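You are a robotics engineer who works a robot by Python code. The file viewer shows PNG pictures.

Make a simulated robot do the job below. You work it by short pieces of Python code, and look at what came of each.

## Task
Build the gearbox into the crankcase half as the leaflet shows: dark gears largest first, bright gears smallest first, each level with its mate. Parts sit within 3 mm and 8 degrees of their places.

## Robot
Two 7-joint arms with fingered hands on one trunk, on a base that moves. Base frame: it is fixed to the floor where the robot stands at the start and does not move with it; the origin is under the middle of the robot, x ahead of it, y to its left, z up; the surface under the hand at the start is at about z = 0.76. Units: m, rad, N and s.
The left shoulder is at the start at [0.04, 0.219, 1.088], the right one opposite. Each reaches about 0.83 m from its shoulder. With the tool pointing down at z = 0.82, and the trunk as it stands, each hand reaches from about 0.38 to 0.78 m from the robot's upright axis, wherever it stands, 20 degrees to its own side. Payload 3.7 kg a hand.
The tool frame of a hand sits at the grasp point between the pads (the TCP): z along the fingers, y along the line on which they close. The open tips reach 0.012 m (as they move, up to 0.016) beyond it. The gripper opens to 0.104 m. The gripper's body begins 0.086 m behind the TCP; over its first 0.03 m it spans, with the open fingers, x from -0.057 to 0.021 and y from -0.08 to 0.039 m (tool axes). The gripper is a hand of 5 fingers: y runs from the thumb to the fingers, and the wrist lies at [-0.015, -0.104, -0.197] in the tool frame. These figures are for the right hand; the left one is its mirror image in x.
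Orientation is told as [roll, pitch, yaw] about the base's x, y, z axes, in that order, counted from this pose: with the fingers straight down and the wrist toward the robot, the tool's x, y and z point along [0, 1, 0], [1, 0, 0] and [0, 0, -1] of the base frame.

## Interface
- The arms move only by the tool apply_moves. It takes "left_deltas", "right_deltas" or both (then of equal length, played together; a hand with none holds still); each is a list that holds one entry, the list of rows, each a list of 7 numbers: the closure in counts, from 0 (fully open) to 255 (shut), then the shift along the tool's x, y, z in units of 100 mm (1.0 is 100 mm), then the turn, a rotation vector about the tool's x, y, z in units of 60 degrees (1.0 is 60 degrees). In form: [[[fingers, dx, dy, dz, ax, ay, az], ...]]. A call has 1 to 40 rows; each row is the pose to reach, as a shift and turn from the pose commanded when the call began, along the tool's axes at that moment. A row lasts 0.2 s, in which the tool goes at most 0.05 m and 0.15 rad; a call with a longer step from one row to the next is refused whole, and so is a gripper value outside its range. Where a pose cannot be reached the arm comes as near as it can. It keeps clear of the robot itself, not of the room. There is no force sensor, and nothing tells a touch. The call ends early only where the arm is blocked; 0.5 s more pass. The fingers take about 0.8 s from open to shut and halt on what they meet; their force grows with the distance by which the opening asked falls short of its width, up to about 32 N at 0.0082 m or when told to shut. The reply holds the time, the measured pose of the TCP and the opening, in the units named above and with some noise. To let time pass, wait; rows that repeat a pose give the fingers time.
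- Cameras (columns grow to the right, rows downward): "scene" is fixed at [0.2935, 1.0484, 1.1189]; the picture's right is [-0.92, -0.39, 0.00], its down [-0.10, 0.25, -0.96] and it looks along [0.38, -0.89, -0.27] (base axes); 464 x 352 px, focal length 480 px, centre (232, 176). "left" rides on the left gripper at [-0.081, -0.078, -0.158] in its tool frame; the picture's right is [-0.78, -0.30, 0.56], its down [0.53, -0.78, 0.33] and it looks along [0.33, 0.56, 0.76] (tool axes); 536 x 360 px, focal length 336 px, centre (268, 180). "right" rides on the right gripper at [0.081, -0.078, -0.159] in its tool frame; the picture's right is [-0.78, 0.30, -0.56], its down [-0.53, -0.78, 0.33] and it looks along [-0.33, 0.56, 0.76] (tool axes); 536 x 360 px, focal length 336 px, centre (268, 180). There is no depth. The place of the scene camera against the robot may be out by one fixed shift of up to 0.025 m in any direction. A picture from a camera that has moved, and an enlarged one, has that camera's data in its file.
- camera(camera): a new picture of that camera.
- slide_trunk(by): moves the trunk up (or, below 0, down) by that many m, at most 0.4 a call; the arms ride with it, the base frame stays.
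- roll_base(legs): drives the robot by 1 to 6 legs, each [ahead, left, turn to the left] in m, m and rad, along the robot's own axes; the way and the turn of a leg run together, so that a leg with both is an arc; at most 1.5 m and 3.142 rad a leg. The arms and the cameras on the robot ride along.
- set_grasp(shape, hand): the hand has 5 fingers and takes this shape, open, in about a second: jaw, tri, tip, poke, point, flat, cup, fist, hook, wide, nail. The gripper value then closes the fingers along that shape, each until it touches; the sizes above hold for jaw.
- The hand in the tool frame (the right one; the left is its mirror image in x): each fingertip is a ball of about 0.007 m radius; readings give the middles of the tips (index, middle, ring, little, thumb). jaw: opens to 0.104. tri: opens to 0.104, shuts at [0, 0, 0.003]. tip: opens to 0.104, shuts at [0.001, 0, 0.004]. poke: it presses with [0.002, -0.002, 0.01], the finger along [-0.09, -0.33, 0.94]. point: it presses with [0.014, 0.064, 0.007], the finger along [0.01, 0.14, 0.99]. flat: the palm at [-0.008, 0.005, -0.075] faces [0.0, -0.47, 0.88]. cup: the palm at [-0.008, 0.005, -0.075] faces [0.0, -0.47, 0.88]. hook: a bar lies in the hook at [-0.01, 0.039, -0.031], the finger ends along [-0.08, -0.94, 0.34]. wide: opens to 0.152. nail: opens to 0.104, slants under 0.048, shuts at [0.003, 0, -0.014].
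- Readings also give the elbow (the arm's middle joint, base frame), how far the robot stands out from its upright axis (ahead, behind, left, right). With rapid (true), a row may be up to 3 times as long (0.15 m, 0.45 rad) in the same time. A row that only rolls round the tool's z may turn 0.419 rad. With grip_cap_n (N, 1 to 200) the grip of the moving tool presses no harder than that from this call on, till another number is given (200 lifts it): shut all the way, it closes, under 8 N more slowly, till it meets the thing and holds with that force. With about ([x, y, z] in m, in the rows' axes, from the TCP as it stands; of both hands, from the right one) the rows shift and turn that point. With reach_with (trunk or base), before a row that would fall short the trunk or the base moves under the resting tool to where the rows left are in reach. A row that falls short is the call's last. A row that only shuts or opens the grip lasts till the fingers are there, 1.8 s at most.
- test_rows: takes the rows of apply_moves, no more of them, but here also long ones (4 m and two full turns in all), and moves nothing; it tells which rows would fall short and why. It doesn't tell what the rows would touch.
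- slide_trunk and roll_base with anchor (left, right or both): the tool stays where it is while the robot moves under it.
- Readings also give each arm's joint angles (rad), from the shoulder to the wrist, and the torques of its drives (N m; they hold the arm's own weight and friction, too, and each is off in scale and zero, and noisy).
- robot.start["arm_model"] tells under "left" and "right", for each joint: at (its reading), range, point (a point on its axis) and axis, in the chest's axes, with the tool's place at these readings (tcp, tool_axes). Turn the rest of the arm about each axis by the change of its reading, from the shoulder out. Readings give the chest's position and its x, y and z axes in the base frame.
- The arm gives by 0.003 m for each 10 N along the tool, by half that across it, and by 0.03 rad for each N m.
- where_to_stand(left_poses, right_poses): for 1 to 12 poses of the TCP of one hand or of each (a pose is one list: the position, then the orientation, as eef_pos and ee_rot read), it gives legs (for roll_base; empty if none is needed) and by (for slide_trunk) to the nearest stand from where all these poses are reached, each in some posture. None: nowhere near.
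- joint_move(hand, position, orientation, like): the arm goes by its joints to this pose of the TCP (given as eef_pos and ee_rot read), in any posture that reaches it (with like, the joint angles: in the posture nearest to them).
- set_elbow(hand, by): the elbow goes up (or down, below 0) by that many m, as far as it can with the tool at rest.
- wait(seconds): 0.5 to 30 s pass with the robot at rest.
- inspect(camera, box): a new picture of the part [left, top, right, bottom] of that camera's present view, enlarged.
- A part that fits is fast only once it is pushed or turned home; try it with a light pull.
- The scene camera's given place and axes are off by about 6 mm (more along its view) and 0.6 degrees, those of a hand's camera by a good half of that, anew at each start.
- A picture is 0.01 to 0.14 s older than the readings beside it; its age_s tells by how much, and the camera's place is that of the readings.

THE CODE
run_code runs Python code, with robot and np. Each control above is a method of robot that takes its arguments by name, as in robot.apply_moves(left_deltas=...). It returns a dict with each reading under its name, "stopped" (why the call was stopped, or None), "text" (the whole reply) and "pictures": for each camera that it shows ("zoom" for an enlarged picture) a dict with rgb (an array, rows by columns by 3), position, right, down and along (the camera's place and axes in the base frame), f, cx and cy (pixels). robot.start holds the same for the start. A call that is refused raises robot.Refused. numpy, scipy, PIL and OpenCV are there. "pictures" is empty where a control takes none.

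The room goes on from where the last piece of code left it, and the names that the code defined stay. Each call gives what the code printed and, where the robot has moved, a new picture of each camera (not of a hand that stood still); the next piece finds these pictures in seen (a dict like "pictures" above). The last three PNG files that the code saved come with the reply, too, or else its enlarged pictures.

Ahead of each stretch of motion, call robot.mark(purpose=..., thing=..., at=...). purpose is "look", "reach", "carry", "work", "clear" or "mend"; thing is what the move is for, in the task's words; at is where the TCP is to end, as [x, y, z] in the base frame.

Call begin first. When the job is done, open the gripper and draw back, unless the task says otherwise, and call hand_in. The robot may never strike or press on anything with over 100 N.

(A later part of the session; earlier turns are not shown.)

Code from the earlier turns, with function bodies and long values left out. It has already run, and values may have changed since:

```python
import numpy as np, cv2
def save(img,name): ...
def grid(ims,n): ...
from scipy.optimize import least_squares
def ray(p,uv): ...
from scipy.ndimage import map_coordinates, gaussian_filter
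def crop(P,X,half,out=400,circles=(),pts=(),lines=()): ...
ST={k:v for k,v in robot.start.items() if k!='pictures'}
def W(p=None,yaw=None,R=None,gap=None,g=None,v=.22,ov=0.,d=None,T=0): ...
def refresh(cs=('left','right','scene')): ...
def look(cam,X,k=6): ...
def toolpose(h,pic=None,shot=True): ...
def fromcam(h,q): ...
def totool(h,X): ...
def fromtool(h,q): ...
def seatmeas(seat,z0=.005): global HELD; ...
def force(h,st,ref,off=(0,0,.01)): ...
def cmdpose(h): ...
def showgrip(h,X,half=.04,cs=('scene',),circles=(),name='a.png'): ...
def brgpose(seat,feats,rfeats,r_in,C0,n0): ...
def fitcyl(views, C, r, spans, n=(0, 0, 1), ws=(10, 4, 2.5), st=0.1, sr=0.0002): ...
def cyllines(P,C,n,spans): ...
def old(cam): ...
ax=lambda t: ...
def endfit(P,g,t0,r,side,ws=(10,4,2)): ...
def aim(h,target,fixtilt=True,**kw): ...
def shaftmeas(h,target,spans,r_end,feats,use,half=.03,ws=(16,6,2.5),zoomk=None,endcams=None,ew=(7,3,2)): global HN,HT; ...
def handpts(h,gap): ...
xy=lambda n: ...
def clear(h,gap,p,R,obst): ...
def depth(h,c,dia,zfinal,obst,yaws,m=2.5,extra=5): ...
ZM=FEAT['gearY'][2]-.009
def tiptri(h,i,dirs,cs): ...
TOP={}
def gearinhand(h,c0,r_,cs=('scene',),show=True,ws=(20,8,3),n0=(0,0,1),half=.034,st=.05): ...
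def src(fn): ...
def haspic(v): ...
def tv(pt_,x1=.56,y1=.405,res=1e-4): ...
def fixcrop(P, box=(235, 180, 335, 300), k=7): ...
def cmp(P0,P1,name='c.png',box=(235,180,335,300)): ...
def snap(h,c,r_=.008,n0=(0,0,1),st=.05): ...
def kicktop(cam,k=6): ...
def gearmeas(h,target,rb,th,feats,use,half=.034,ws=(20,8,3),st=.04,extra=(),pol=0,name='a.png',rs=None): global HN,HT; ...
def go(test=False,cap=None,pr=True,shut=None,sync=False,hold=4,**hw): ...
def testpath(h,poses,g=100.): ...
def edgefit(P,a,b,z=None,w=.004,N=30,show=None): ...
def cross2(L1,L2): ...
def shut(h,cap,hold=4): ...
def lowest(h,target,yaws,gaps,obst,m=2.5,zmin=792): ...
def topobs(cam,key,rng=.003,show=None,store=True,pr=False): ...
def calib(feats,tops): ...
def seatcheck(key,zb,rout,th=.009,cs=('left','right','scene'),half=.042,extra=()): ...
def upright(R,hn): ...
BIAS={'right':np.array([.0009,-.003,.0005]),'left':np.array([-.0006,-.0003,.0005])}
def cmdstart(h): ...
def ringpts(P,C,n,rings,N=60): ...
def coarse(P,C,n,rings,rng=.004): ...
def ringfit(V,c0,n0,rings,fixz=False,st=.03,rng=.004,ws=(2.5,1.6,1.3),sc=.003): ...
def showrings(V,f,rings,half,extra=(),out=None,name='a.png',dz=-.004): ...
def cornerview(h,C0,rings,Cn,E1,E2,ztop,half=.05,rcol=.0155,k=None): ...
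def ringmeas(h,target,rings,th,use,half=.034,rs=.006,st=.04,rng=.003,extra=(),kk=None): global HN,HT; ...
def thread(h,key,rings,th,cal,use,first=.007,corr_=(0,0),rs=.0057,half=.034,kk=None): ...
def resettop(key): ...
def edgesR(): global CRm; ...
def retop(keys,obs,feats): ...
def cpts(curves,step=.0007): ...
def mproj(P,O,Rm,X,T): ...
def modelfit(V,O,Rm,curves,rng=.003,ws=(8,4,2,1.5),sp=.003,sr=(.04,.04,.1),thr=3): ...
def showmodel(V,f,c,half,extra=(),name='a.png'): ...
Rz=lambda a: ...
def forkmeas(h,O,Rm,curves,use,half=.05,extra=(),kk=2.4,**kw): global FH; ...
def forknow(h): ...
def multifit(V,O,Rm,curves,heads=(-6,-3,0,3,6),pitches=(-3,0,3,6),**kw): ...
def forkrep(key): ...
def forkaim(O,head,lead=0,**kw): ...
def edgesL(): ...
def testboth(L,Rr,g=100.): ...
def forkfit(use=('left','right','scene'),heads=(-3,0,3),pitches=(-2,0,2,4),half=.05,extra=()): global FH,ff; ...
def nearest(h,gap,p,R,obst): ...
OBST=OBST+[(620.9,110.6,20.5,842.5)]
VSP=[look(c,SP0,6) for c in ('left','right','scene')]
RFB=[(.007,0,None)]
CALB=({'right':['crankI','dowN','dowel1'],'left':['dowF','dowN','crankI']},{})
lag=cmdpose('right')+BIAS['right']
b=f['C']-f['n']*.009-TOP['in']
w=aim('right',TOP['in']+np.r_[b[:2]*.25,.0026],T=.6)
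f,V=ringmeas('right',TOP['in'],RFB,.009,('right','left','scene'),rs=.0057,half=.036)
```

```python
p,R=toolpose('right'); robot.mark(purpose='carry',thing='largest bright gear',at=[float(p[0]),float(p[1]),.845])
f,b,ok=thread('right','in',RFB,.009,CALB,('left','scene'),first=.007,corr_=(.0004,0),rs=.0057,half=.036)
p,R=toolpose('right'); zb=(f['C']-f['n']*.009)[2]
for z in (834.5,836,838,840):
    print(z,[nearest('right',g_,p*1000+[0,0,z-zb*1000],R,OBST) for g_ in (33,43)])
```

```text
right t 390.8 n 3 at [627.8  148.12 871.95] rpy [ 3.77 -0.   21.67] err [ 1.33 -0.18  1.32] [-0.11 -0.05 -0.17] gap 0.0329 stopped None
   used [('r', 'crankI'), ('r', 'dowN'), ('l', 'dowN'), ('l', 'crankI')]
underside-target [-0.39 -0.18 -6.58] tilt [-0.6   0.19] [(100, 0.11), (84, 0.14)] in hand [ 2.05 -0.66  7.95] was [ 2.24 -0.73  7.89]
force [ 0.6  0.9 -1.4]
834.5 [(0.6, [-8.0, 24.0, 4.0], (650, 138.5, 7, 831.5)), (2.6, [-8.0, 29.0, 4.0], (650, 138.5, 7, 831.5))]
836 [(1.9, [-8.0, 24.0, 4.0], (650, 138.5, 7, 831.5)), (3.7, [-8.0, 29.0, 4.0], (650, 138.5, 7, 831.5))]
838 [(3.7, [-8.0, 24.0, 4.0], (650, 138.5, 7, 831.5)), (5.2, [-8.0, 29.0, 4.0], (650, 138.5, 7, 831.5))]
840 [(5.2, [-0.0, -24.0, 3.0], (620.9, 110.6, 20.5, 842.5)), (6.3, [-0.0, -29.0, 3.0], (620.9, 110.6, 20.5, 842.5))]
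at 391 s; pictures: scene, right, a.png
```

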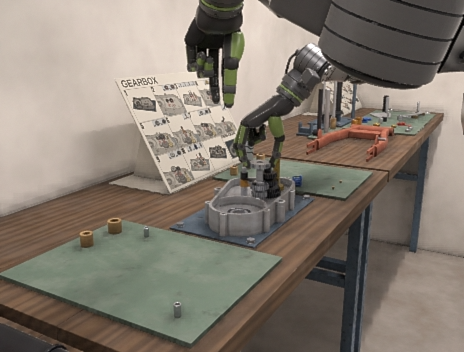

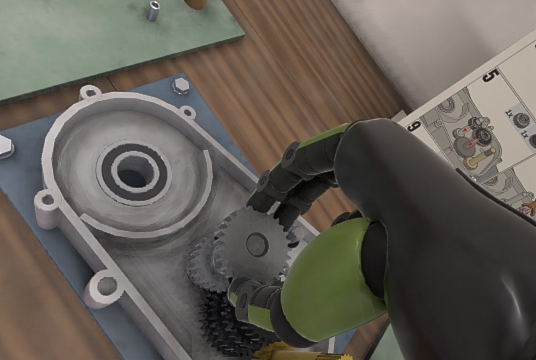

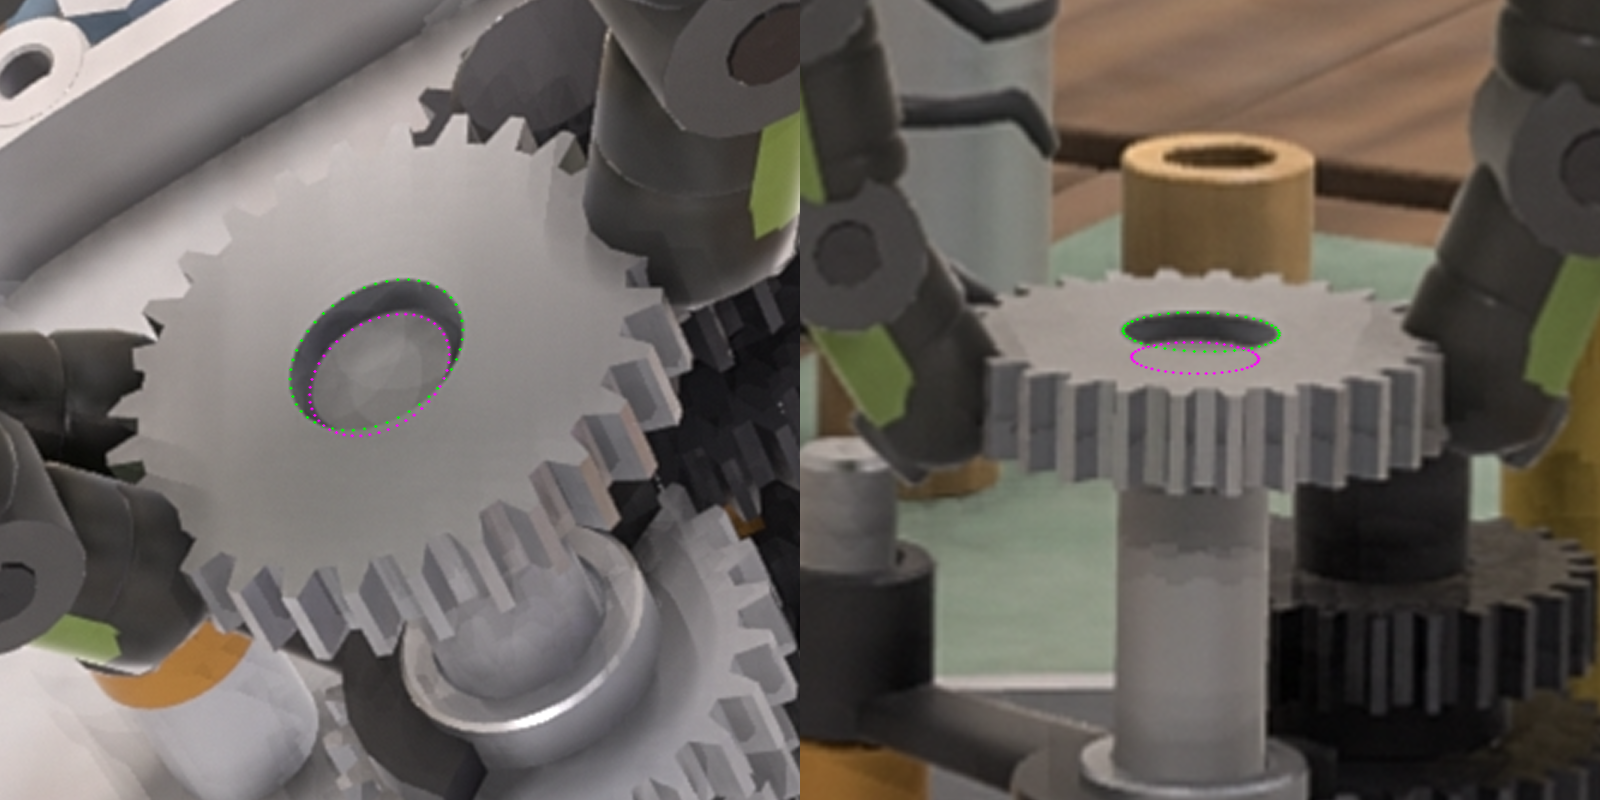

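```python
ref=dict(ST)
r=go(right=[W(d=[0.0002,0,.8368-zb],T=1.1)])
refresh(); calib(*CALB); print(force('right',ST,ref)[0])
V=seatcheck('in',.8335,.0222,cs=('right','left','scene'))
```

```text
right t 392.4 n 6 at [626.6  149.14 843.86] rpy [ 3.77  0.06 21.77] err [ 0.16  0.71 -0.74] [-0.02  0.04  0.1 ] gap 0.0331 stopped None
right dowel1 out of view
   used [('r', 'crankI'), ('l', 'dowF'), ('l', 'dowN'), ('l', 'crankI')]
[ 0.2 -0.1 -0.9]
at 392 s; pictures: scene, right, a.png
```

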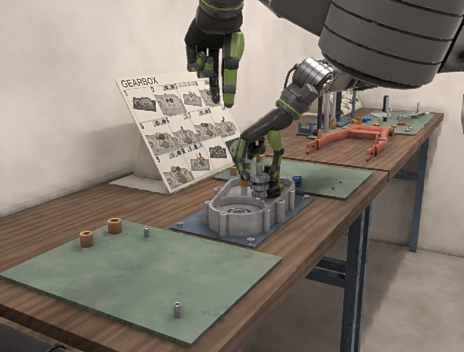

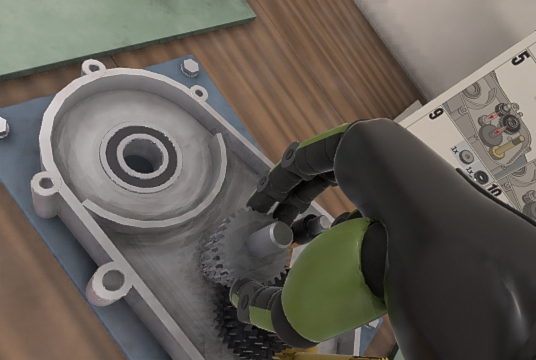

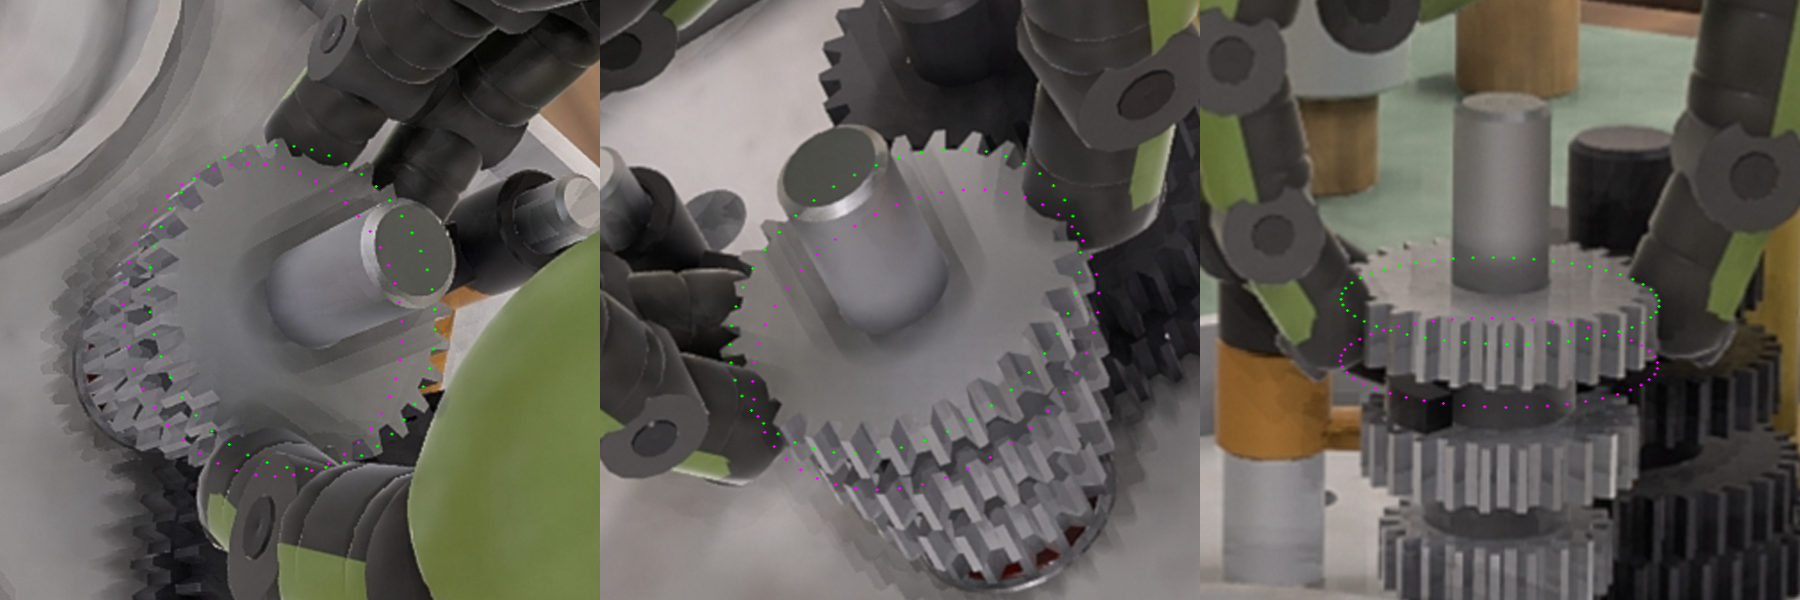

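```python
p,R=toolpose('right')
robot.mark(purpose='clear',thing='largest bright gear',at=[float(x) for x in p+[0,0,.06]])
r=go(right=[W(gap=.043,T=.6),W(d=[0,0,.06],v=.14)])
refresh(); calib(*CALB)
V=seatcheck('in',.8335,.0222,cs=('right','left','scene'),extra=[(np.r_[TOP['out'][:2],.8425],.0205)])
OBST=OBST+[(625.1,150.6,22.3,842.5)]
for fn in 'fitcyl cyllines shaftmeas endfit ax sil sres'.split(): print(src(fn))
```

```text
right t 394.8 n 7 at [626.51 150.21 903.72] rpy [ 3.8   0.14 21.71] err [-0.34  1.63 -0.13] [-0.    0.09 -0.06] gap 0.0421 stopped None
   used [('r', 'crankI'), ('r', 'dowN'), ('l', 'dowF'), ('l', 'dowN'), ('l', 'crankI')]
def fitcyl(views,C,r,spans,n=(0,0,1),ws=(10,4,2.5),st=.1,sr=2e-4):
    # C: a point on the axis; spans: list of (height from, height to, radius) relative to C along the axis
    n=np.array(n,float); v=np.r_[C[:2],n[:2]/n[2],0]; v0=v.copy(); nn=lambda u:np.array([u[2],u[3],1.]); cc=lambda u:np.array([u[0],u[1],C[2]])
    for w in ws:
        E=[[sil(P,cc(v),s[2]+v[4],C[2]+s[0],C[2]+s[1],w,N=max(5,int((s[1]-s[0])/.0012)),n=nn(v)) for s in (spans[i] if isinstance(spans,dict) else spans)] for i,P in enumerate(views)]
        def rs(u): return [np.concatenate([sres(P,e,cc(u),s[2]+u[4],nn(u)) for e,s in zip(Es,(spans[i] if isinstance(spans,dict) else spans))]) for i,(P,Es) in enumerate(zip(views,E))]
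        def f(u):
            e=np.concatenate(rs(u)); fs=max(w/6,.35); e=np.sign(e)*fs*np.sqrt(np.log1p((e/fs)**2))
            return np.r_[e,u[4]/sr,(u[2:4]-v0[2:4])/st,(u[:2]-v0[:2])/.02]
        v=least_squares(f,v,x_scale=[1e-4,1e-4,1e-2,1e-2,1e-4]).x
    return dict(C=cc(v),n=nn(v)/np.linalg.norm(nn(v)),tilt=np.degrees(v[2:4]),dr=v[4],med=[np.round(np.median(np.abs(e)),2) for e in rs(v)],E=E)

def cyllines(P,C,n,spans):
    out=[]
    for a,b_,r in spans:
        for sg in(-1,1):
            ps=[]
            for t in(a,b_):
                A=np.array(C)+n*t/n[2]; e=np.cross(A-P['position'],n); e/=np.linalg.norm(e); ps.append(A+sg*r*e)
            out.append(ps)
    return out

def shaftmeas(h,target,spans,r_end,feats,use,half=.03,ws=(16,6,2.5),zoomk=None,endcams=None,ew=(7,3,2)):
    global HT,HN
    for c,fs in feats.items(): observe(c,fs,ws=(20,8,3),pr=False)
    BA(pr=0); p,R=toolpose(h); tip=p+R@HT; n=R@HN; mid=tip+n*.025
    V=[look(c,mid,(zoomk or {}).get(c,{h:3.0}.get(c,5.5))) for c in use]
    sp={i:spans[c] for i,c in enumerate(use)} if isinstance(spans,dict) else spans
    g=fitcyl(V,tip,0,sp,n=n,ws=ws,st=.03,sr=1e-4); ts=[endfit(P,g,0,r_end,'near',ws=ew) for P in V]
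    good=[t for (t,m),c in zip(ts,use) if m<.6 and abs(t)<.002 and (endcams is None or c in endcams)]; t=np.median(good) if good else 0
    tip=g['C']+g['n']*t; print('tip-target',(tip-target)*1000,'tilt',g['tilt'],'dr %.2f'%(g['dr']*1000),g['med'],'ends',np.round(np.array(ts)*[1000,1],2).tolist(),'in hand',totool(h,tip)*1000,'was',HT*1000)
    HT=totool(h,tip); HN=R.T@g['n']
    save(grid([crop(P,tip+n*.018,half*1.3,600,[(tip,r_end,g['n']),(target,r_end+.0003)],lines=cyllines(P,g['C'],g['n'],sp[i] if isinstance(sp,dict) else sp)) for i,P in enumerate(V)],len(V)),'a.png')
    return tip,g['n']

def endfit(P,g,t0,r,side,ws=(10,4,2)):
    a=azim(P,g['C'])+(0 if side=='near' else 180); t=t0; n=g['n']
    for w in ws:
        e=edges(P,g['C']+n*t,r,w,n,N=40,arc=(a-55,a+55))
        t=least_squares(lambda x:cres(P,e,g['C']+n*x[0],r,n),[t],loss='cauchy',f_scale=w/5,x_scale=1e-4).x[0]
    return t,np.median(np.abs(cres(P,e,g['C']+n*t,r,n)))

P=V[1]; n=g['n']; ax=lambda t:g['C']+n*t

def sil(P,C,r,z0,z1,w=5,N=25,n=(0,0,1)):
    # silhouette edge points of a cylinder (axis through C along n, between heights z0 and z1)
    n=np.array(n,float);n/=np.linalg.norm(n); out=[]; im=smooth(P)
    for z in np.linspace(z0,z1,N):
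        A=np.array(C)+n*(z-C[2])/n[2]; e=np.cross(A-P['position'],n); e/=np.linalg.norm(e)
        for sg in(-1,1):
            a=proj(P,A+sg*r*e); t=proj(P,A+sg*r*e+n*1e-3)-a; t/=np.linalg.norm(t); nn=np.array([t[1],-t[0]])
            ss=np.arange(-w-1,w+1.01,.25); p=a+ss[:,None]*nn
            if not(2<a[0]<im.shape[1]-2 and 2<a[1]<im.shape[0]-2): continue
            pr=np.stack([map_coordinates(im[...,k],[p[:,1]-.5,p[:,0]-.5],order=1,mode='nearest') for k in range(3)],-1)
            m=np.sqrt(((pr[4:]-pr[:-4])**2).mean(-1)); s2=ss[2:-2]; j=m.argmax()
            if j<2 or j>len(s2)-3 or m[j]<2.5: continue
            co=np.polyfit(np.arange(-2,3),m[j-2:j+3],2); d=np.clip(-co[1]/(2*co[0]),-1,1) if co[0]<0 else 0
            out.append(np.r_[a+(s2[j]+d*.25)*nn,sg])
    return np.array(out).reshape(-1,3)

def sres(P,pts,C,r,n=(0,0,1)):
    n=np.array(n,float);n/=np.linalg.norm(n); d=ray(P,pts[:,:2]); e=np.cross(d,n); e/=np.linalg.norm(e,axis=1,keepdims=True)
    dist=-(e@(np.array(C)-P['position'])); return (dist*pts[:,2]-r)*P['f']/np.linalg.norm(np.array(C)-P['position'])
at 395 s; pictures: scene, right, a.png
```

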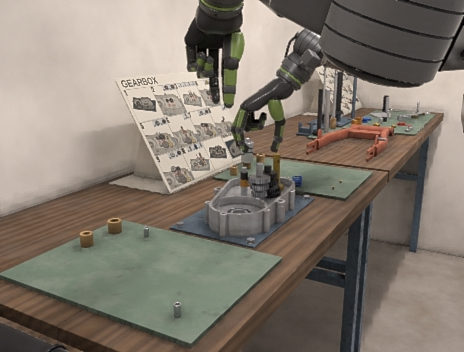

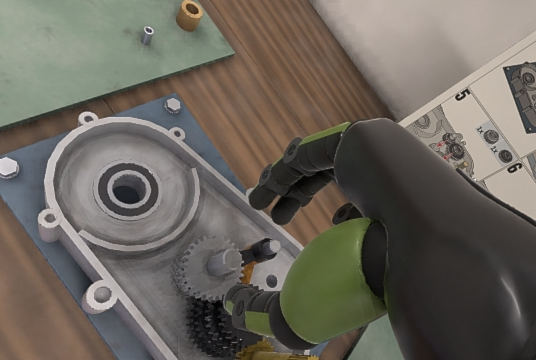

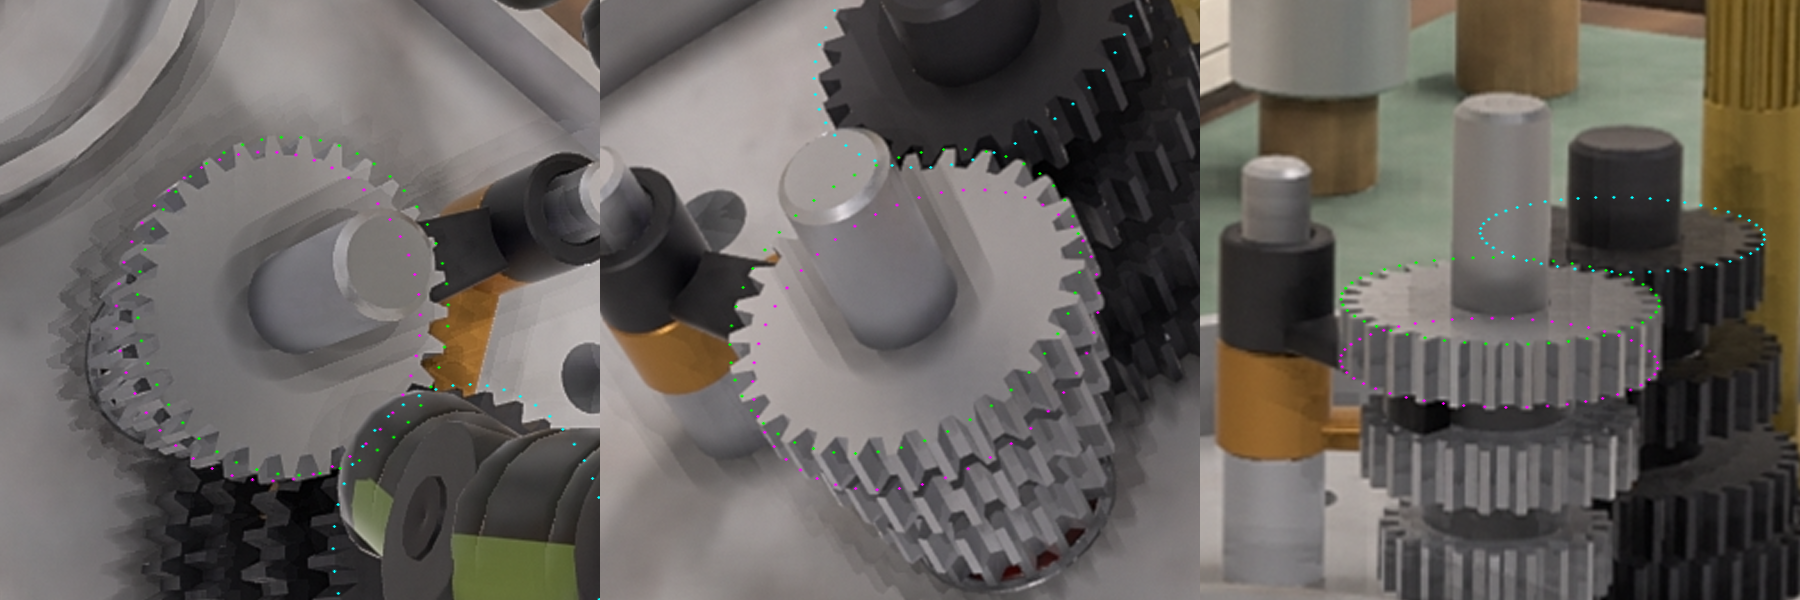

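```python
C=np.array([.600,-.054,ZM])
gs=fitcyl(VSP,C,0,{0:[(.004,.02,.012)],1:[(.004,.02,.012)],2:[(.016,.022,.012)]},ws=(30,12,5,3),st=.005,sr=5e-4); print(np.round(gs['C']*1000,2),gs['tilt'],gs['dr'],gs['med'])
SR=.012+gs['dr']
save(grid([crop(P,gs['C']+[0,0,.012],.022,600,[(gs['C']+[0,0,.0225],SR),(gs['C']+[0,0,.0225],SR-.003),(gs['C']+[0,0,.0015],SR)],lines=cyllines(P,gs['C'],gs['n'],[(0,.024,SR)])) for P in VSP],3),'b.png')
HT=np.array([0,0,.021]); HN=np.array([0,0,-1.])
OB3=[o for o in OBST if not(abs(o[0]-615.6)<1 and abs(o[1]-65.9)<1)]
lowest('right',TOP['kick'],range(-40,51,10),(20,32),OB3,zmin=801)
Pk=[look(c,TOP['kick'],6) for c in ('left','scene')]
save(grid([crop(P,TOP['kick'],.02,600,[(TOP['kick'],.0077)]) for P in Pk],2),'c.png')
```

```text
[600.1  -56.42 769.13] [-0.0015  0.022 ] -0.0011691805808318454 [np.float64(0.48), np.float64(0.47), np.float64(1.72)]
right -40:801 -30:801 -20:801 -10:801 0:801 10:801 20:801 30:832 40:835 50:835
at 395 s; pictures: b.png, c.png
```

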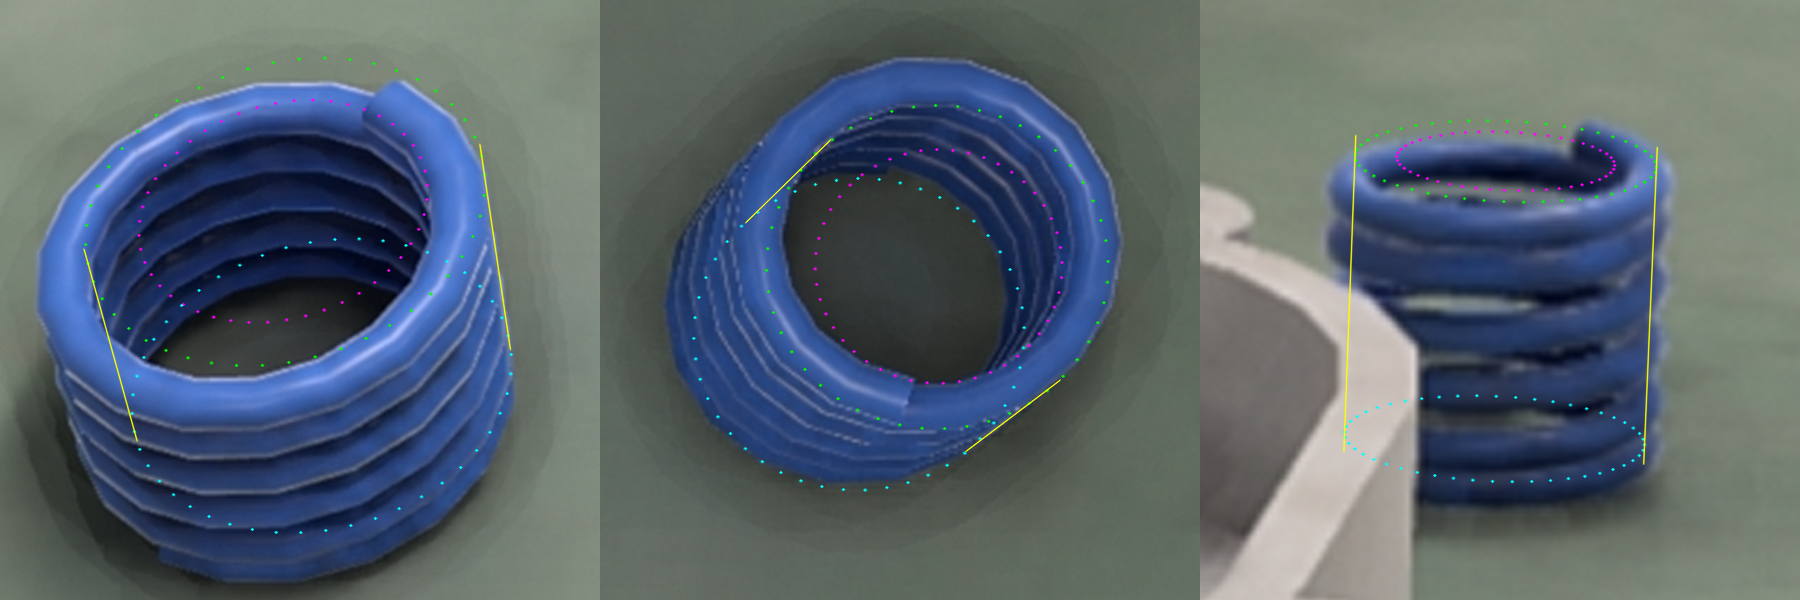

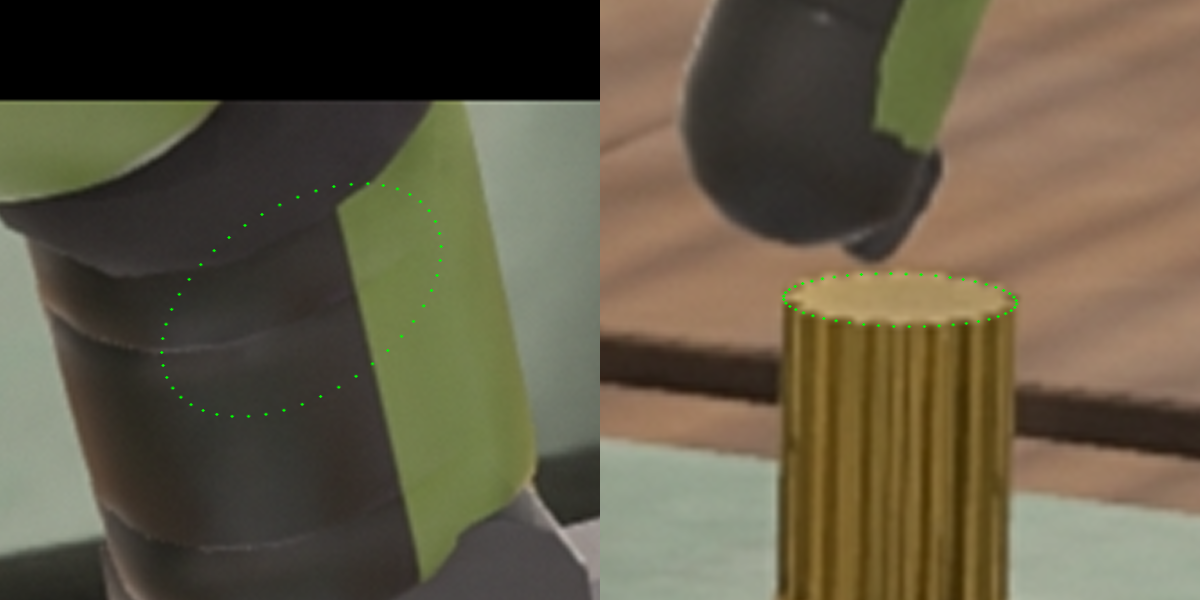

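```python
def bluepts(P,C,rad=.03):
    I=gaussian_filter(P['rgb'].astype(float),(.6,.6,0)); b=(I[...,2]-I[...,0])/(I.sum(2)+30)
    m=cv2.resize(b,None,fx=3,fy=3,interpolation=cv2.INTER_CUBIC)>.135
    n_,lab,st_,_=cv2.connectedComponentsWithStats(m.astype(np.uint8)); keep_=[i for i in range(1,n_) if st_[i,4]>1500]
    cs=cv2.findContours(np.isin(lab,keep_).astype(np.uint8),cv2.RETR_EXTERNAL,cv2.CHAIN_APPROX_NONE)[0]
    q=(np.vstack([c[:,0] for c in cs])+.5)/3; d=ray(P,q); d/=np.linalg.norm(d,axis=1,keepdims=True)
    ok=np.linalg.norm(np.cross(d,C-P['position']),axis=1)<rad; return q[ok],d[ok]
def lateral(P,d,C,n):
    e=np.cross(d,n); s_=np.linalg.norm(e,axis=1); e=e/s_[:,None]; w=P['position']-C; s=e@w
    t=(w@n-(d@n)*(d@w))/s_**2; return s,t
def springfit(V,C,n=(0,0,1),R0=.0124,H=.024,st=.03,bands=((0,.006),(.006,.012),(.012,.018),(.018,.024)),freeR=False,tol=.0007,pr=True):
    C=np.array(C,float); n=np.array(n,float); n/=np.linalg.norm(n); D=[bluepts(P,C+n*H/2)[1] for P in V]
    v=np.r_[C[:2],n[:2]/n[2],R0]; v0=v.copy(); cn=lambda u:(np.r_[u[:2],C[2]],np.r_[u[2:4],1]/np.linalg.norm(np.r_[u[2:4],1]))
    for fs in (.002,.0008,.0003,.00015):
        E=[]
        for i,(P,d) in enumerate(zip(V,D)):
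            s,t=lateral(P,d,*cn(v))
            for a,b in bands:
                m=np.where((t>a)&(t<b))[0]
                if len(m)<5: continue
                for sg in(1,-1):
                    j=m[(s[m]*sg).argmax()]
                    if s[j]*sg>v[4]-max(tol,fs*2.5): E.append((i,d[j][None],sg))
        res_=lambda u:np.array([lateral(V[i],d,*cn(u))[0][0]*sg-u[4] for i,d,sg in E])
        def F(u):
            e=res_(u); return np.r_[np.sign(e)*np.sqrt(np.log1p((e/fs)**2))*fs/1e-4,(u[2:4]-v0[2:4])/st,(u[4]-R0)/(.002 if freeR else 5e-5),(u[:2]-v0[:2])/.01]
        v=least_squares(F,v,x_scale=[1e-4,1e-4,1e-2,1e-2,1e-4]).x
    Cn,nn=cn(v); e=res_(v)
    if pr: print('axis',np.round(Cn*1000,2),'tilt',np.round(np.degrees(v[2:4]),2),'R %.2f'%(v[4]*1000),[[(sg,round(float(x)*1000,2)) for (i_,d,sg),x in zip(E,e) if i_==i] for i in range(len(V))])
    return dict(C=Cn,n=nn,R=v[4],tilt=np.degrees(v[2:4]))
def showspring(V,gs,half=.022,extra=(),name='a.png',H=.024):
    C,n,R_=gs['C'],gs['n'],gs['R']
    save(grid([crop(P,C+n*.010,half,600,[(C+n*(H-.003),R_,n),(C+n*(H-.003),R_-.003,n),(C+n*.0015,R_,n)]+list(extra),lines=cyllines(P,C,n,[(0,H,R_)])) for P in V],len(V)),name)
gs=springfit(VSP,[.600,-.054,ZM],st=.005,freeR=True); showspring(VSP,gs)
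```

```text
axis [600.59 -54.17 769.13] tilt [0.02 0.11] R 12.54 [[(1, -0.32), (-1, -0.01), (1, -0.3), (-1, -0.06), (1, -0.27), (-1, -0.01), (1, -0.27), (-1, -0.03)], [(1, 0.02), (-1, 0.0), (1, 0.07), (-1, 0.03), (1, 0.08), (-1, 0.02), (1, -0.04), (-1, 0.05)], [(1, 0.19), (1, 0.02), (1, -0.02), (1, 0.08)]]
at 395 s; pictures: a.png
```

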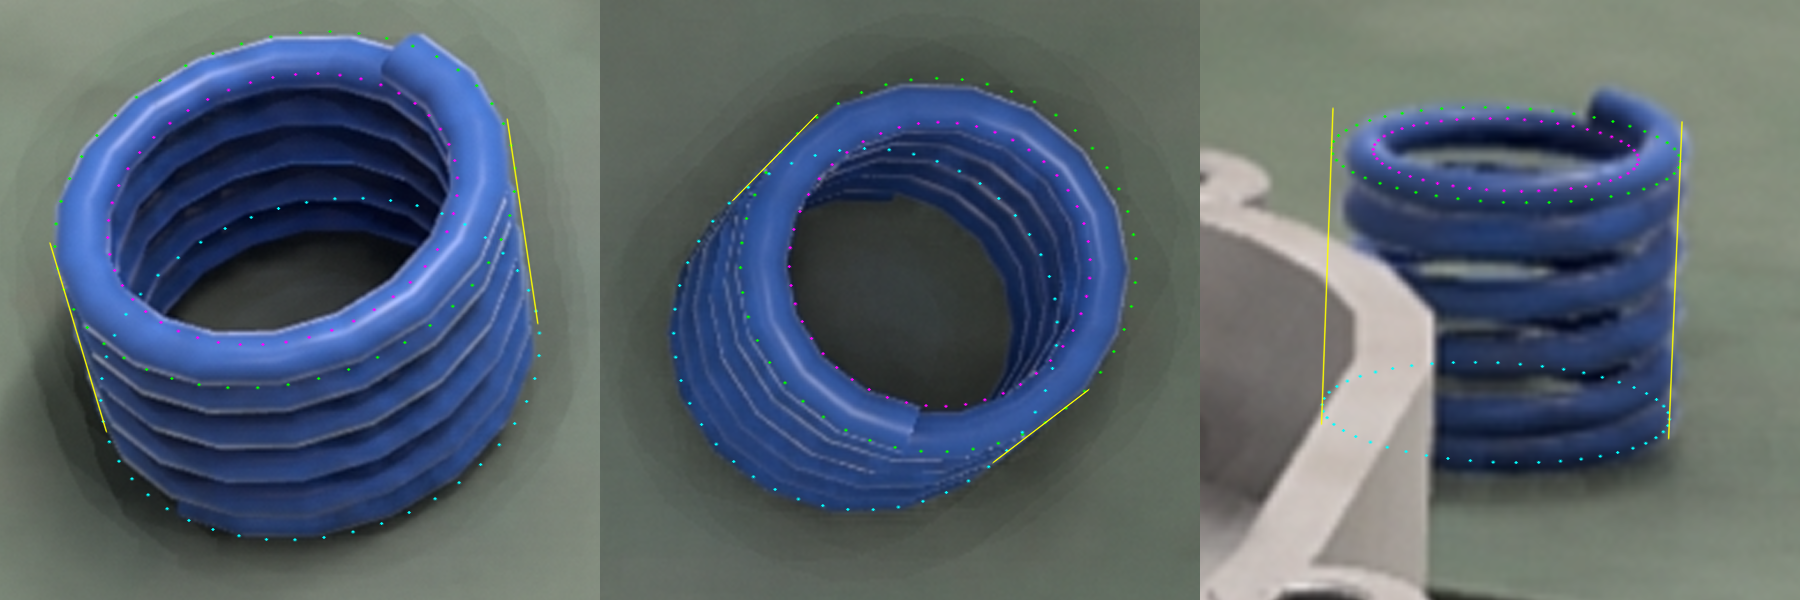

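```python
SP=gs['C'].copy(); ps=np.r_[SP[:2],.789]
robot.mark(purpose='reach',thing='blue spring',at=[float(x) for x in ps])
wr=[W([ps[0],ps[1]+.004,.895],yaw=-3,gap=.038,v=.25),W(ps,ov=.42,v=.17)]
pl=go(right=wr,sync=True,test=True)
print([round(float(clear('right',40,p_*1000,R_,OBST)),1) for p_,R_,g_ in pl['right'][1]])
print([np.round(p_*1000).tolist() for p_,R_,g_ in pl['right'][1]])
```

```text
9 rows every row is in reach
[26.4, 28.0, 21.5, 42.6, 76.2, 76.5, 64.7, 63.9, 64.3]
[[625.0, 133.0, 903.0], [621.0, 98.0, 902.0], [614.0, 53.0, 900.0], [608.0, 6.0, 898.0], [603.0, -32.0, 887.0], [601.0, -51.0, 860.0], [601.0, -53.0, 828.0], [601.0, -54.0, 801.0], [601.0, -54.0, 789.0]]
at 395 s; pictures: scene
```

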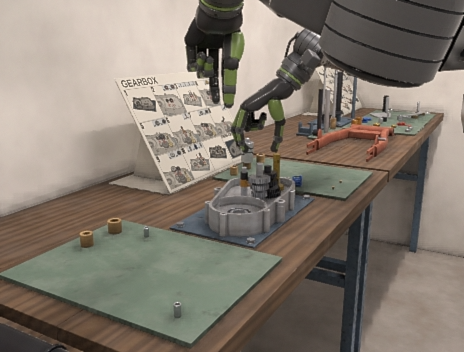

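```python
r=go(right=wr,sync=True)
refresh()
Vq=[look('right',SP+[0,0,.012],3.5)]
C1=fromtool('right',[0,0,.02]); 
gq=springfit(Vq+[look('scene',SP+[0,0,.012],6)],SP,R0=.0125,st=.003)
print('in hand',np.round(totool('right',gq['C'])*1000,2),'nominal',np.round(totool('right',SP)*1000,2))
V=showgrip('right',SP+[0,0,.012],.035,circles=[(gq['C']+[0,0,.021],.0125),(gq['C']+[0,0,.0015],.0125)],name='a.png')
```

```text
right t 397.2 n 9 at [600.07 -51.41 789.85] rpy [ 0.02 -0.04 -2.83] err [-0.52  2.76  0.85] [ 0.02 -0.04  0.17] gap 0.0377 stopped None
axis [600.69 -54.24 769.13] tilt [0.03 0.02] R 12.50 [[(1, 7.77), (-1, -0.01), (1, 8.32), (-1, -0.01), (1, 10.88), (-1, 0.01), (1, 10.72), (-1, 0.03)], [(1, 0.04), (1, -0.01), (1, -0.35), (1, 0.02)]]
in hand [-2.8   0.74 20.72] nominal [-2.74  0.64 20.72]
at 397 s; pictures: scene, right, a.png
```

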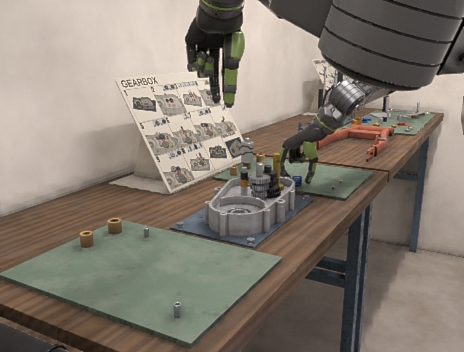

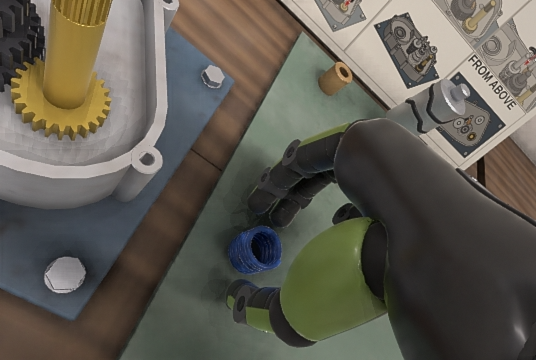

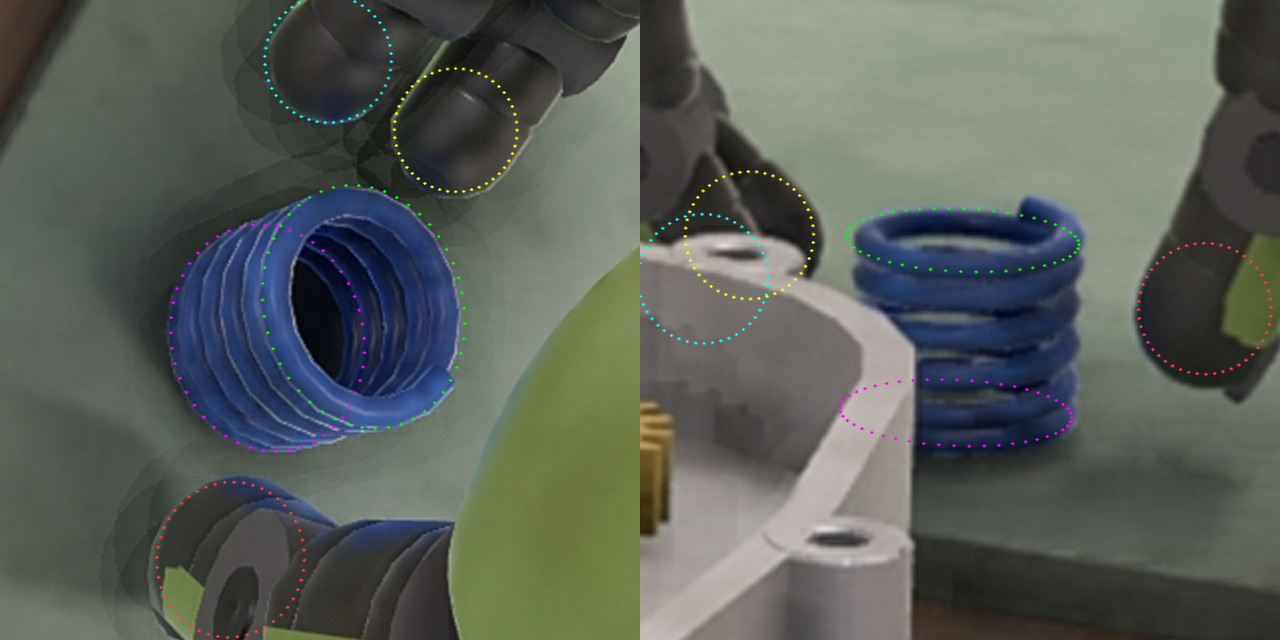

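```python
p,R=toolpose('right'); d=np.r_[(gq['C']-p)[:2]*.85,-.0016]
r=go(right=[W(d=d,T=.5)],shut='right',cap=5,hold=4)
refresh()
print((np.array(ST['right_fingertips'])[[0,1,4]]*1000).round(1).tolist())
def bluepts(P,C,rad=.03):
    I=gaussian_filter(P['rgb'].astype(float),(.6,.6,0)); b=(I[...,2]-I[...,0])/(I.sum(2)+30)
    m=(cv2.resize(b,None,fx=3,fy=3,interpolation=cv2.INTER_CUBIC)>.15).astype(np.uint8)
    m=cv2.morphologyEx(m,cv2.MORPH_CLOSE,np.ones((7,7),np.uint8))
    k=max(3,int(.0016*P['f']/np.linalg.norm(C-P['position'])*3))|1; m=cv2.morphologyEx(m,cv2.MORPH_OPEN,cv2.getStructuringElement(cv2.MORPH_ELLIPSE,(k,k)))
    n_,lab,st_,_=cv2.connectedComponentsWithStats(m); big=st_[1:,4].max(); keep_=[i for i in range(1,n_) if st_[i,4]>big*.12]
    cs=cv2.findContours(np.isin(lab,keep_).astype(np.uint8),cv2.RETR_EXTERNAL,cv2.CHAIN_APPROX_NONE)[0]
    q=(np.vstack([c[:,0] for c in cs])+.5)/3; d=ray(P,q); d/=np.linalg.norm(d,axis=1,keepdims=True)
    ok=np.linalg.norm(np.cross(d,C-P['position']),axis=1)<rad; return q[ok],d[ok]
Vq=[look('right',SP+[0,0,.012],3.5),look('scene',SP+[0,0,.012],6)]
gq=springfit(Vq,SP,R0=.0124,st=.02); showspring(Vq,gq,half=.028)
print('in hand',np.round(totool('right',gq['C'])*1000,2))
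```

```text
right t 400.2 n 3 at [600.56 -56.06 788.08] rpy [-0.03 -0.14 -2.89] err [-0.04 -2.25 -0.17] [-0.06 -0.1  -0.06] gap 0.0184 stopped None
[[8.9, 17.3, 4.0], [-9.4, 16.3, 4.3], [-0.3, -17.0, 2.8]]
axis [600.02 -55.14 769.13] tilt [1.47 1.75] R 12.46 [[(-1, -0.03), (-1, 0.51), (1, 0.18), (-1, 0.16), (1, 0.21), (-1, 0.01)], [(1, -2.66), (1, -1.78), (-1, -0.03), (-1, 0.1)]]
in hand [ 0.91 -0.63 18.95]
at 400 s; pictures: scene, right, a.png
```

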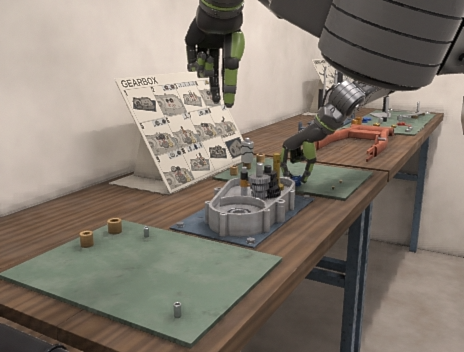

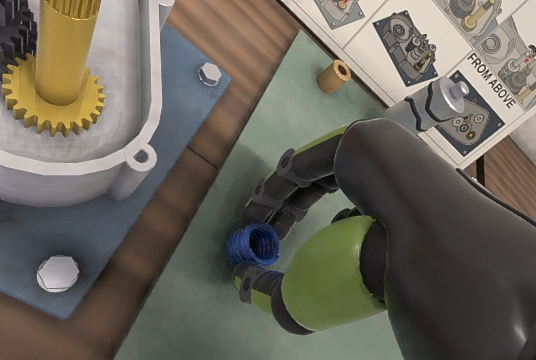

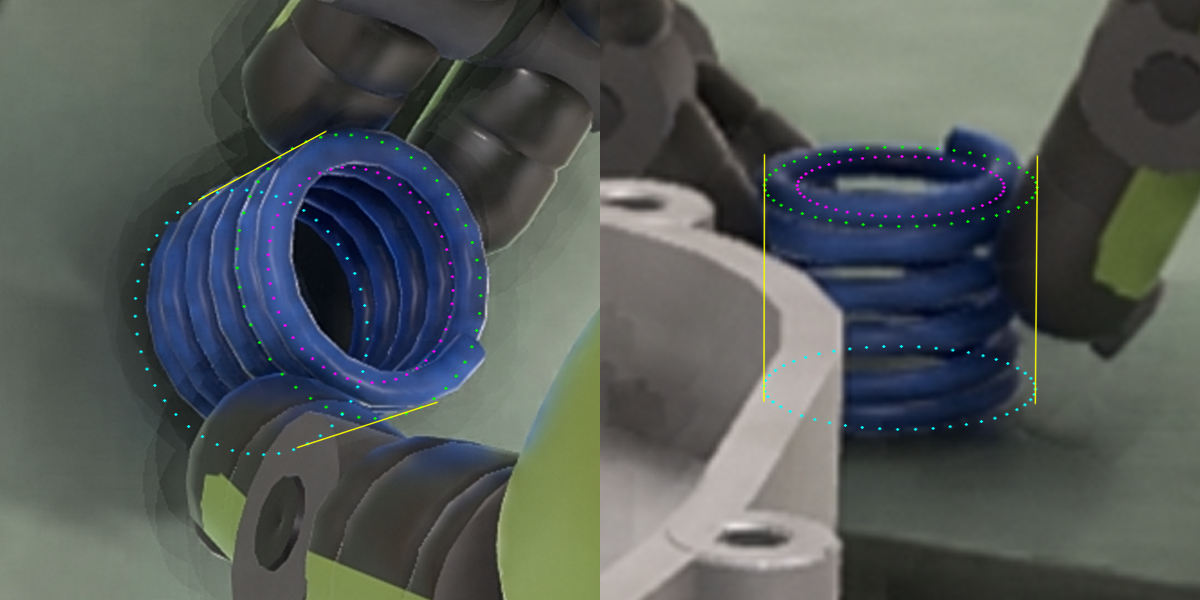

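```python
p,R=toolpose('right'); HT=np.array([.0003,.0003,.019]); HN=R.T@np.array([0,0,1.])
TK=TOP['kick'].copy(); Rt=upright(R,HN); pt=TK+[0,-.0015,.009]-Rt@HT
robot.mark(purpose='carry',thing='blue spring',at=[float(x) for x in pt])
wr=[W([p[0]+.002,p[1]+.008,.907],v=.17),W(pt,R=Rt,ov=.55,v=.15)]
pl=go(right=wr,sync=True,test=True)
ok=True
for p_,R_,g_ in pl['right'][1]:
    b=(p_+R_@HT)*1000; cg_=min(np.hypot(max(np.hypot(b[0]-o[0],b[1]-o[1])-o[2]-12.5,0),max(b[2]-o[3],0)) for o in OBST); ch=clear('right',20,p_*1000,R_,OBST)
    print(np.round(b),round(ch,1),round(cg_,1)); ok&=(cg_>8 and ch>8)
if ok:
    r=go(right=wr,sync=True); refresh()
    c=fromtool('right',HT); Vq=[look('right',c+[0,0,.006],3),look('left',c+[0,0,.006],6),look('scene',c+[0,0,.006],6)]
    showspring(Vq,dict(C=c,n=toolpose('right')[1]@HN,R=.0124),half=.03,extra=[(TK,.0077)])
```

```text
9 rows every row is in reach
[601. -55. 777.] 64.3 94.0
[602. -54. 800.] 63.3 92.4
[602. -51. 829.] 69.2 93.7
[604. -37. 858.] 76.6 83.3
[607. -14. 878.] 61.2 60.3
[610.  13. 885.] 40.8 35.3
[613.  38. 883.] 24.0 13.1
[615.  57. 882.] 19.2 9.4
[616.  64. 882.] 18.4 9.0
right t 402.4 n 9 at [617.02  64.38 899.48] rpy [-0.02 -0.16 -2.88] err [ 1.78  0.25 -1.32] [ 0.01 -0.02  0.01] gap 0.0187 stopped None
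at 402 s; pictures: scene, right, a.png
```

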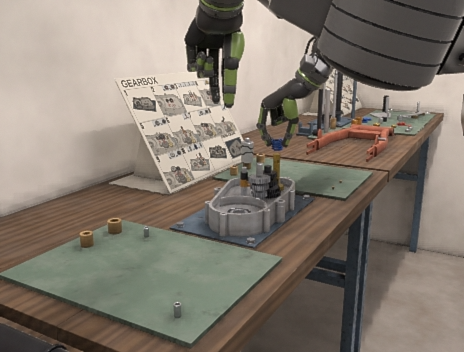

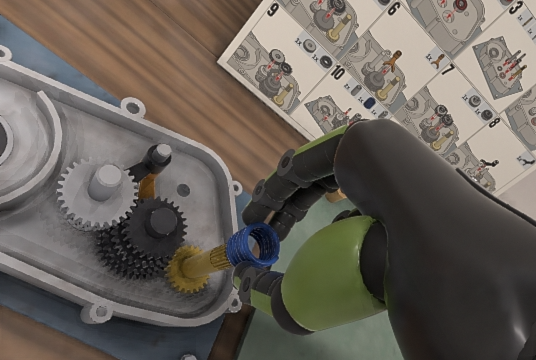

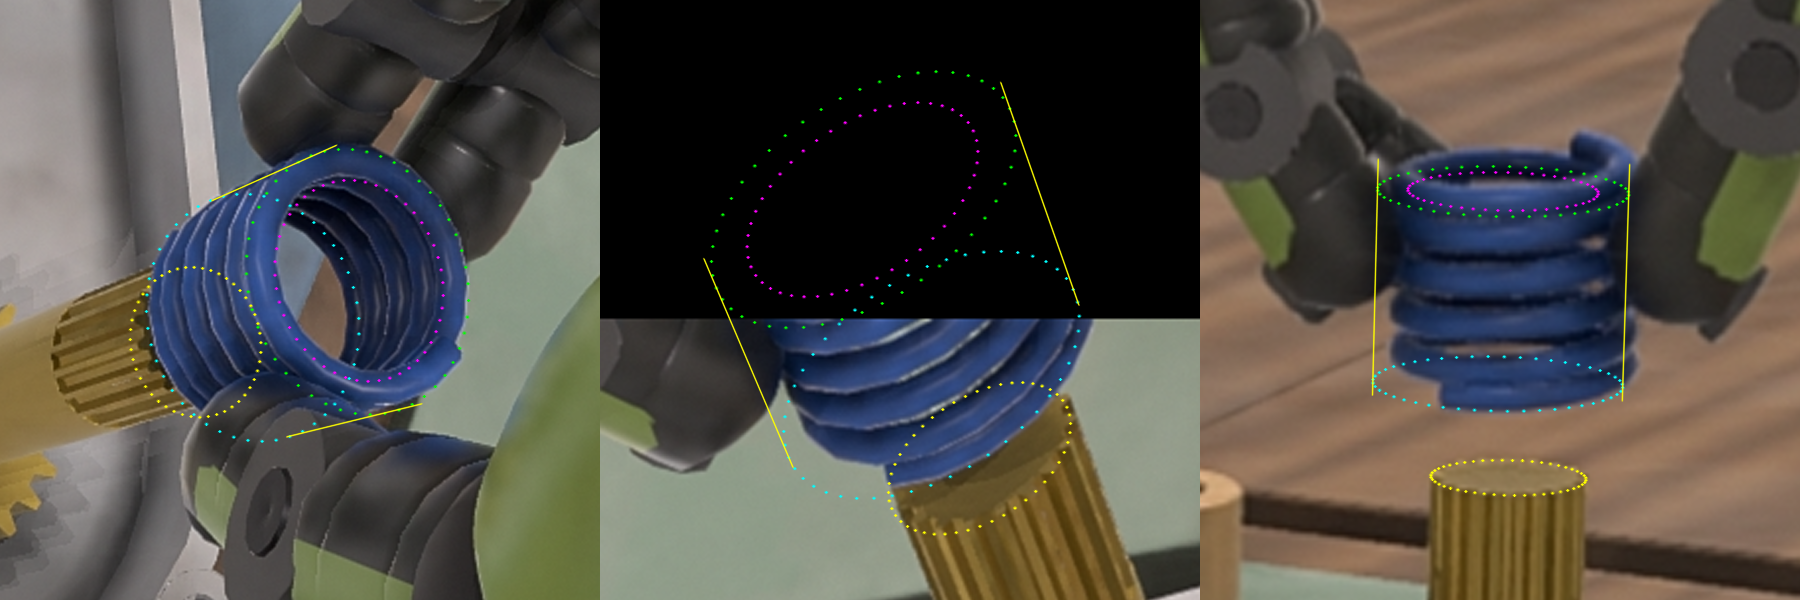

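```python
CALS=({'right':['dowF','drumH'],'left':['dowF','dowN','crankI']},{'right':['in','out','rod'],'left':['in','out','rod']})
calib(*CALS)
def kickfit(pr=True):
    V=[look(c,TK-[0,0,.015],6 if c!='right' else 3.5) for c in ('right','left','scene')]
    g=fitcyl(V,TK,0,{0:[(-.050,-.022,.0076)],1:[(-.045,-.022,.0076)],2:[(-.04,-.022,.0076)]},ws=(12,5,2.5),st=.01,sr=3e-4)
    if pr: print('gold top',np.round(g['C']*1000,2),np.round(g['tilt'],2),round(g['dr']*1000,2),g['med'])
    return g,V
gk,Vk=kickfit()
save(grid([crop(P,TK-[0,0,.015],.035,600,[(gk['C'],.0077)],lines=cyllines(P,gk['C'],gk['n'],[(-.05,0,.0076+gk['dr'])])) for P in Vk],3),'b.png')
def springnow():
    p,R=toolpose('right'); c=p+R@HT; Vq=[look('right',c+[0,0,.006],3),look('left',c+[0,0,.006],6),look('scene',c+[0,0,.006],6)]
    return c,R@HN,Vq
c,n,Vq=springnow()
gq=springfit(Vq,c,n,R0=.0124,st=.02,bands=((0,.005),(.005,.010)))
showspring(Vq,gq,half=.03,extra=[(TK,.0077)])
```

```text
Traceback (most recent call last):
  File "code145", line 8, in calib
    BA(pr=0); print('   used',[(o['cam'][0],o['n']) for o in OBS if o['t']==ST['time_s']])
    ~~^^^^^^
  File "code24", line 48, in BA
    v,cost,sd=gn(res,v0,3*len(OBS)+2*len(TO)); D,X,Sh,b=un(v)
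              ~~^^^^^^^^^^^^^^^^^^^^^^^^^^^^^
  File "code24", line 5, in gn
    r=res(v); J=np.empty((len(r),len(v)))
  File "code24", line 41, in res
    r=[(e/s[:,None]).ravel(),er/np.hypot(s,.4*dist/ff),et.ravel()/6e-4,D[:2,:3].ravel()/.0025,D[:2,3:6].ravel()/.005,D[2,:3]/.015,D[2,3:6]/.007,D[:,6]/.012,Sh[:,:3].ravel()/sp,Sh[:,3:].ravel()/sr,b/sb]
                                                                                                                                                            ~~~~~~~~~~~~~~~~^~~
ValueError: operands could not be broadcast together with shapes (615,) (3,)
at 402 s; pictures: 2480_zoom.png, 2481_zoom.png, 2482_zoom.png
```

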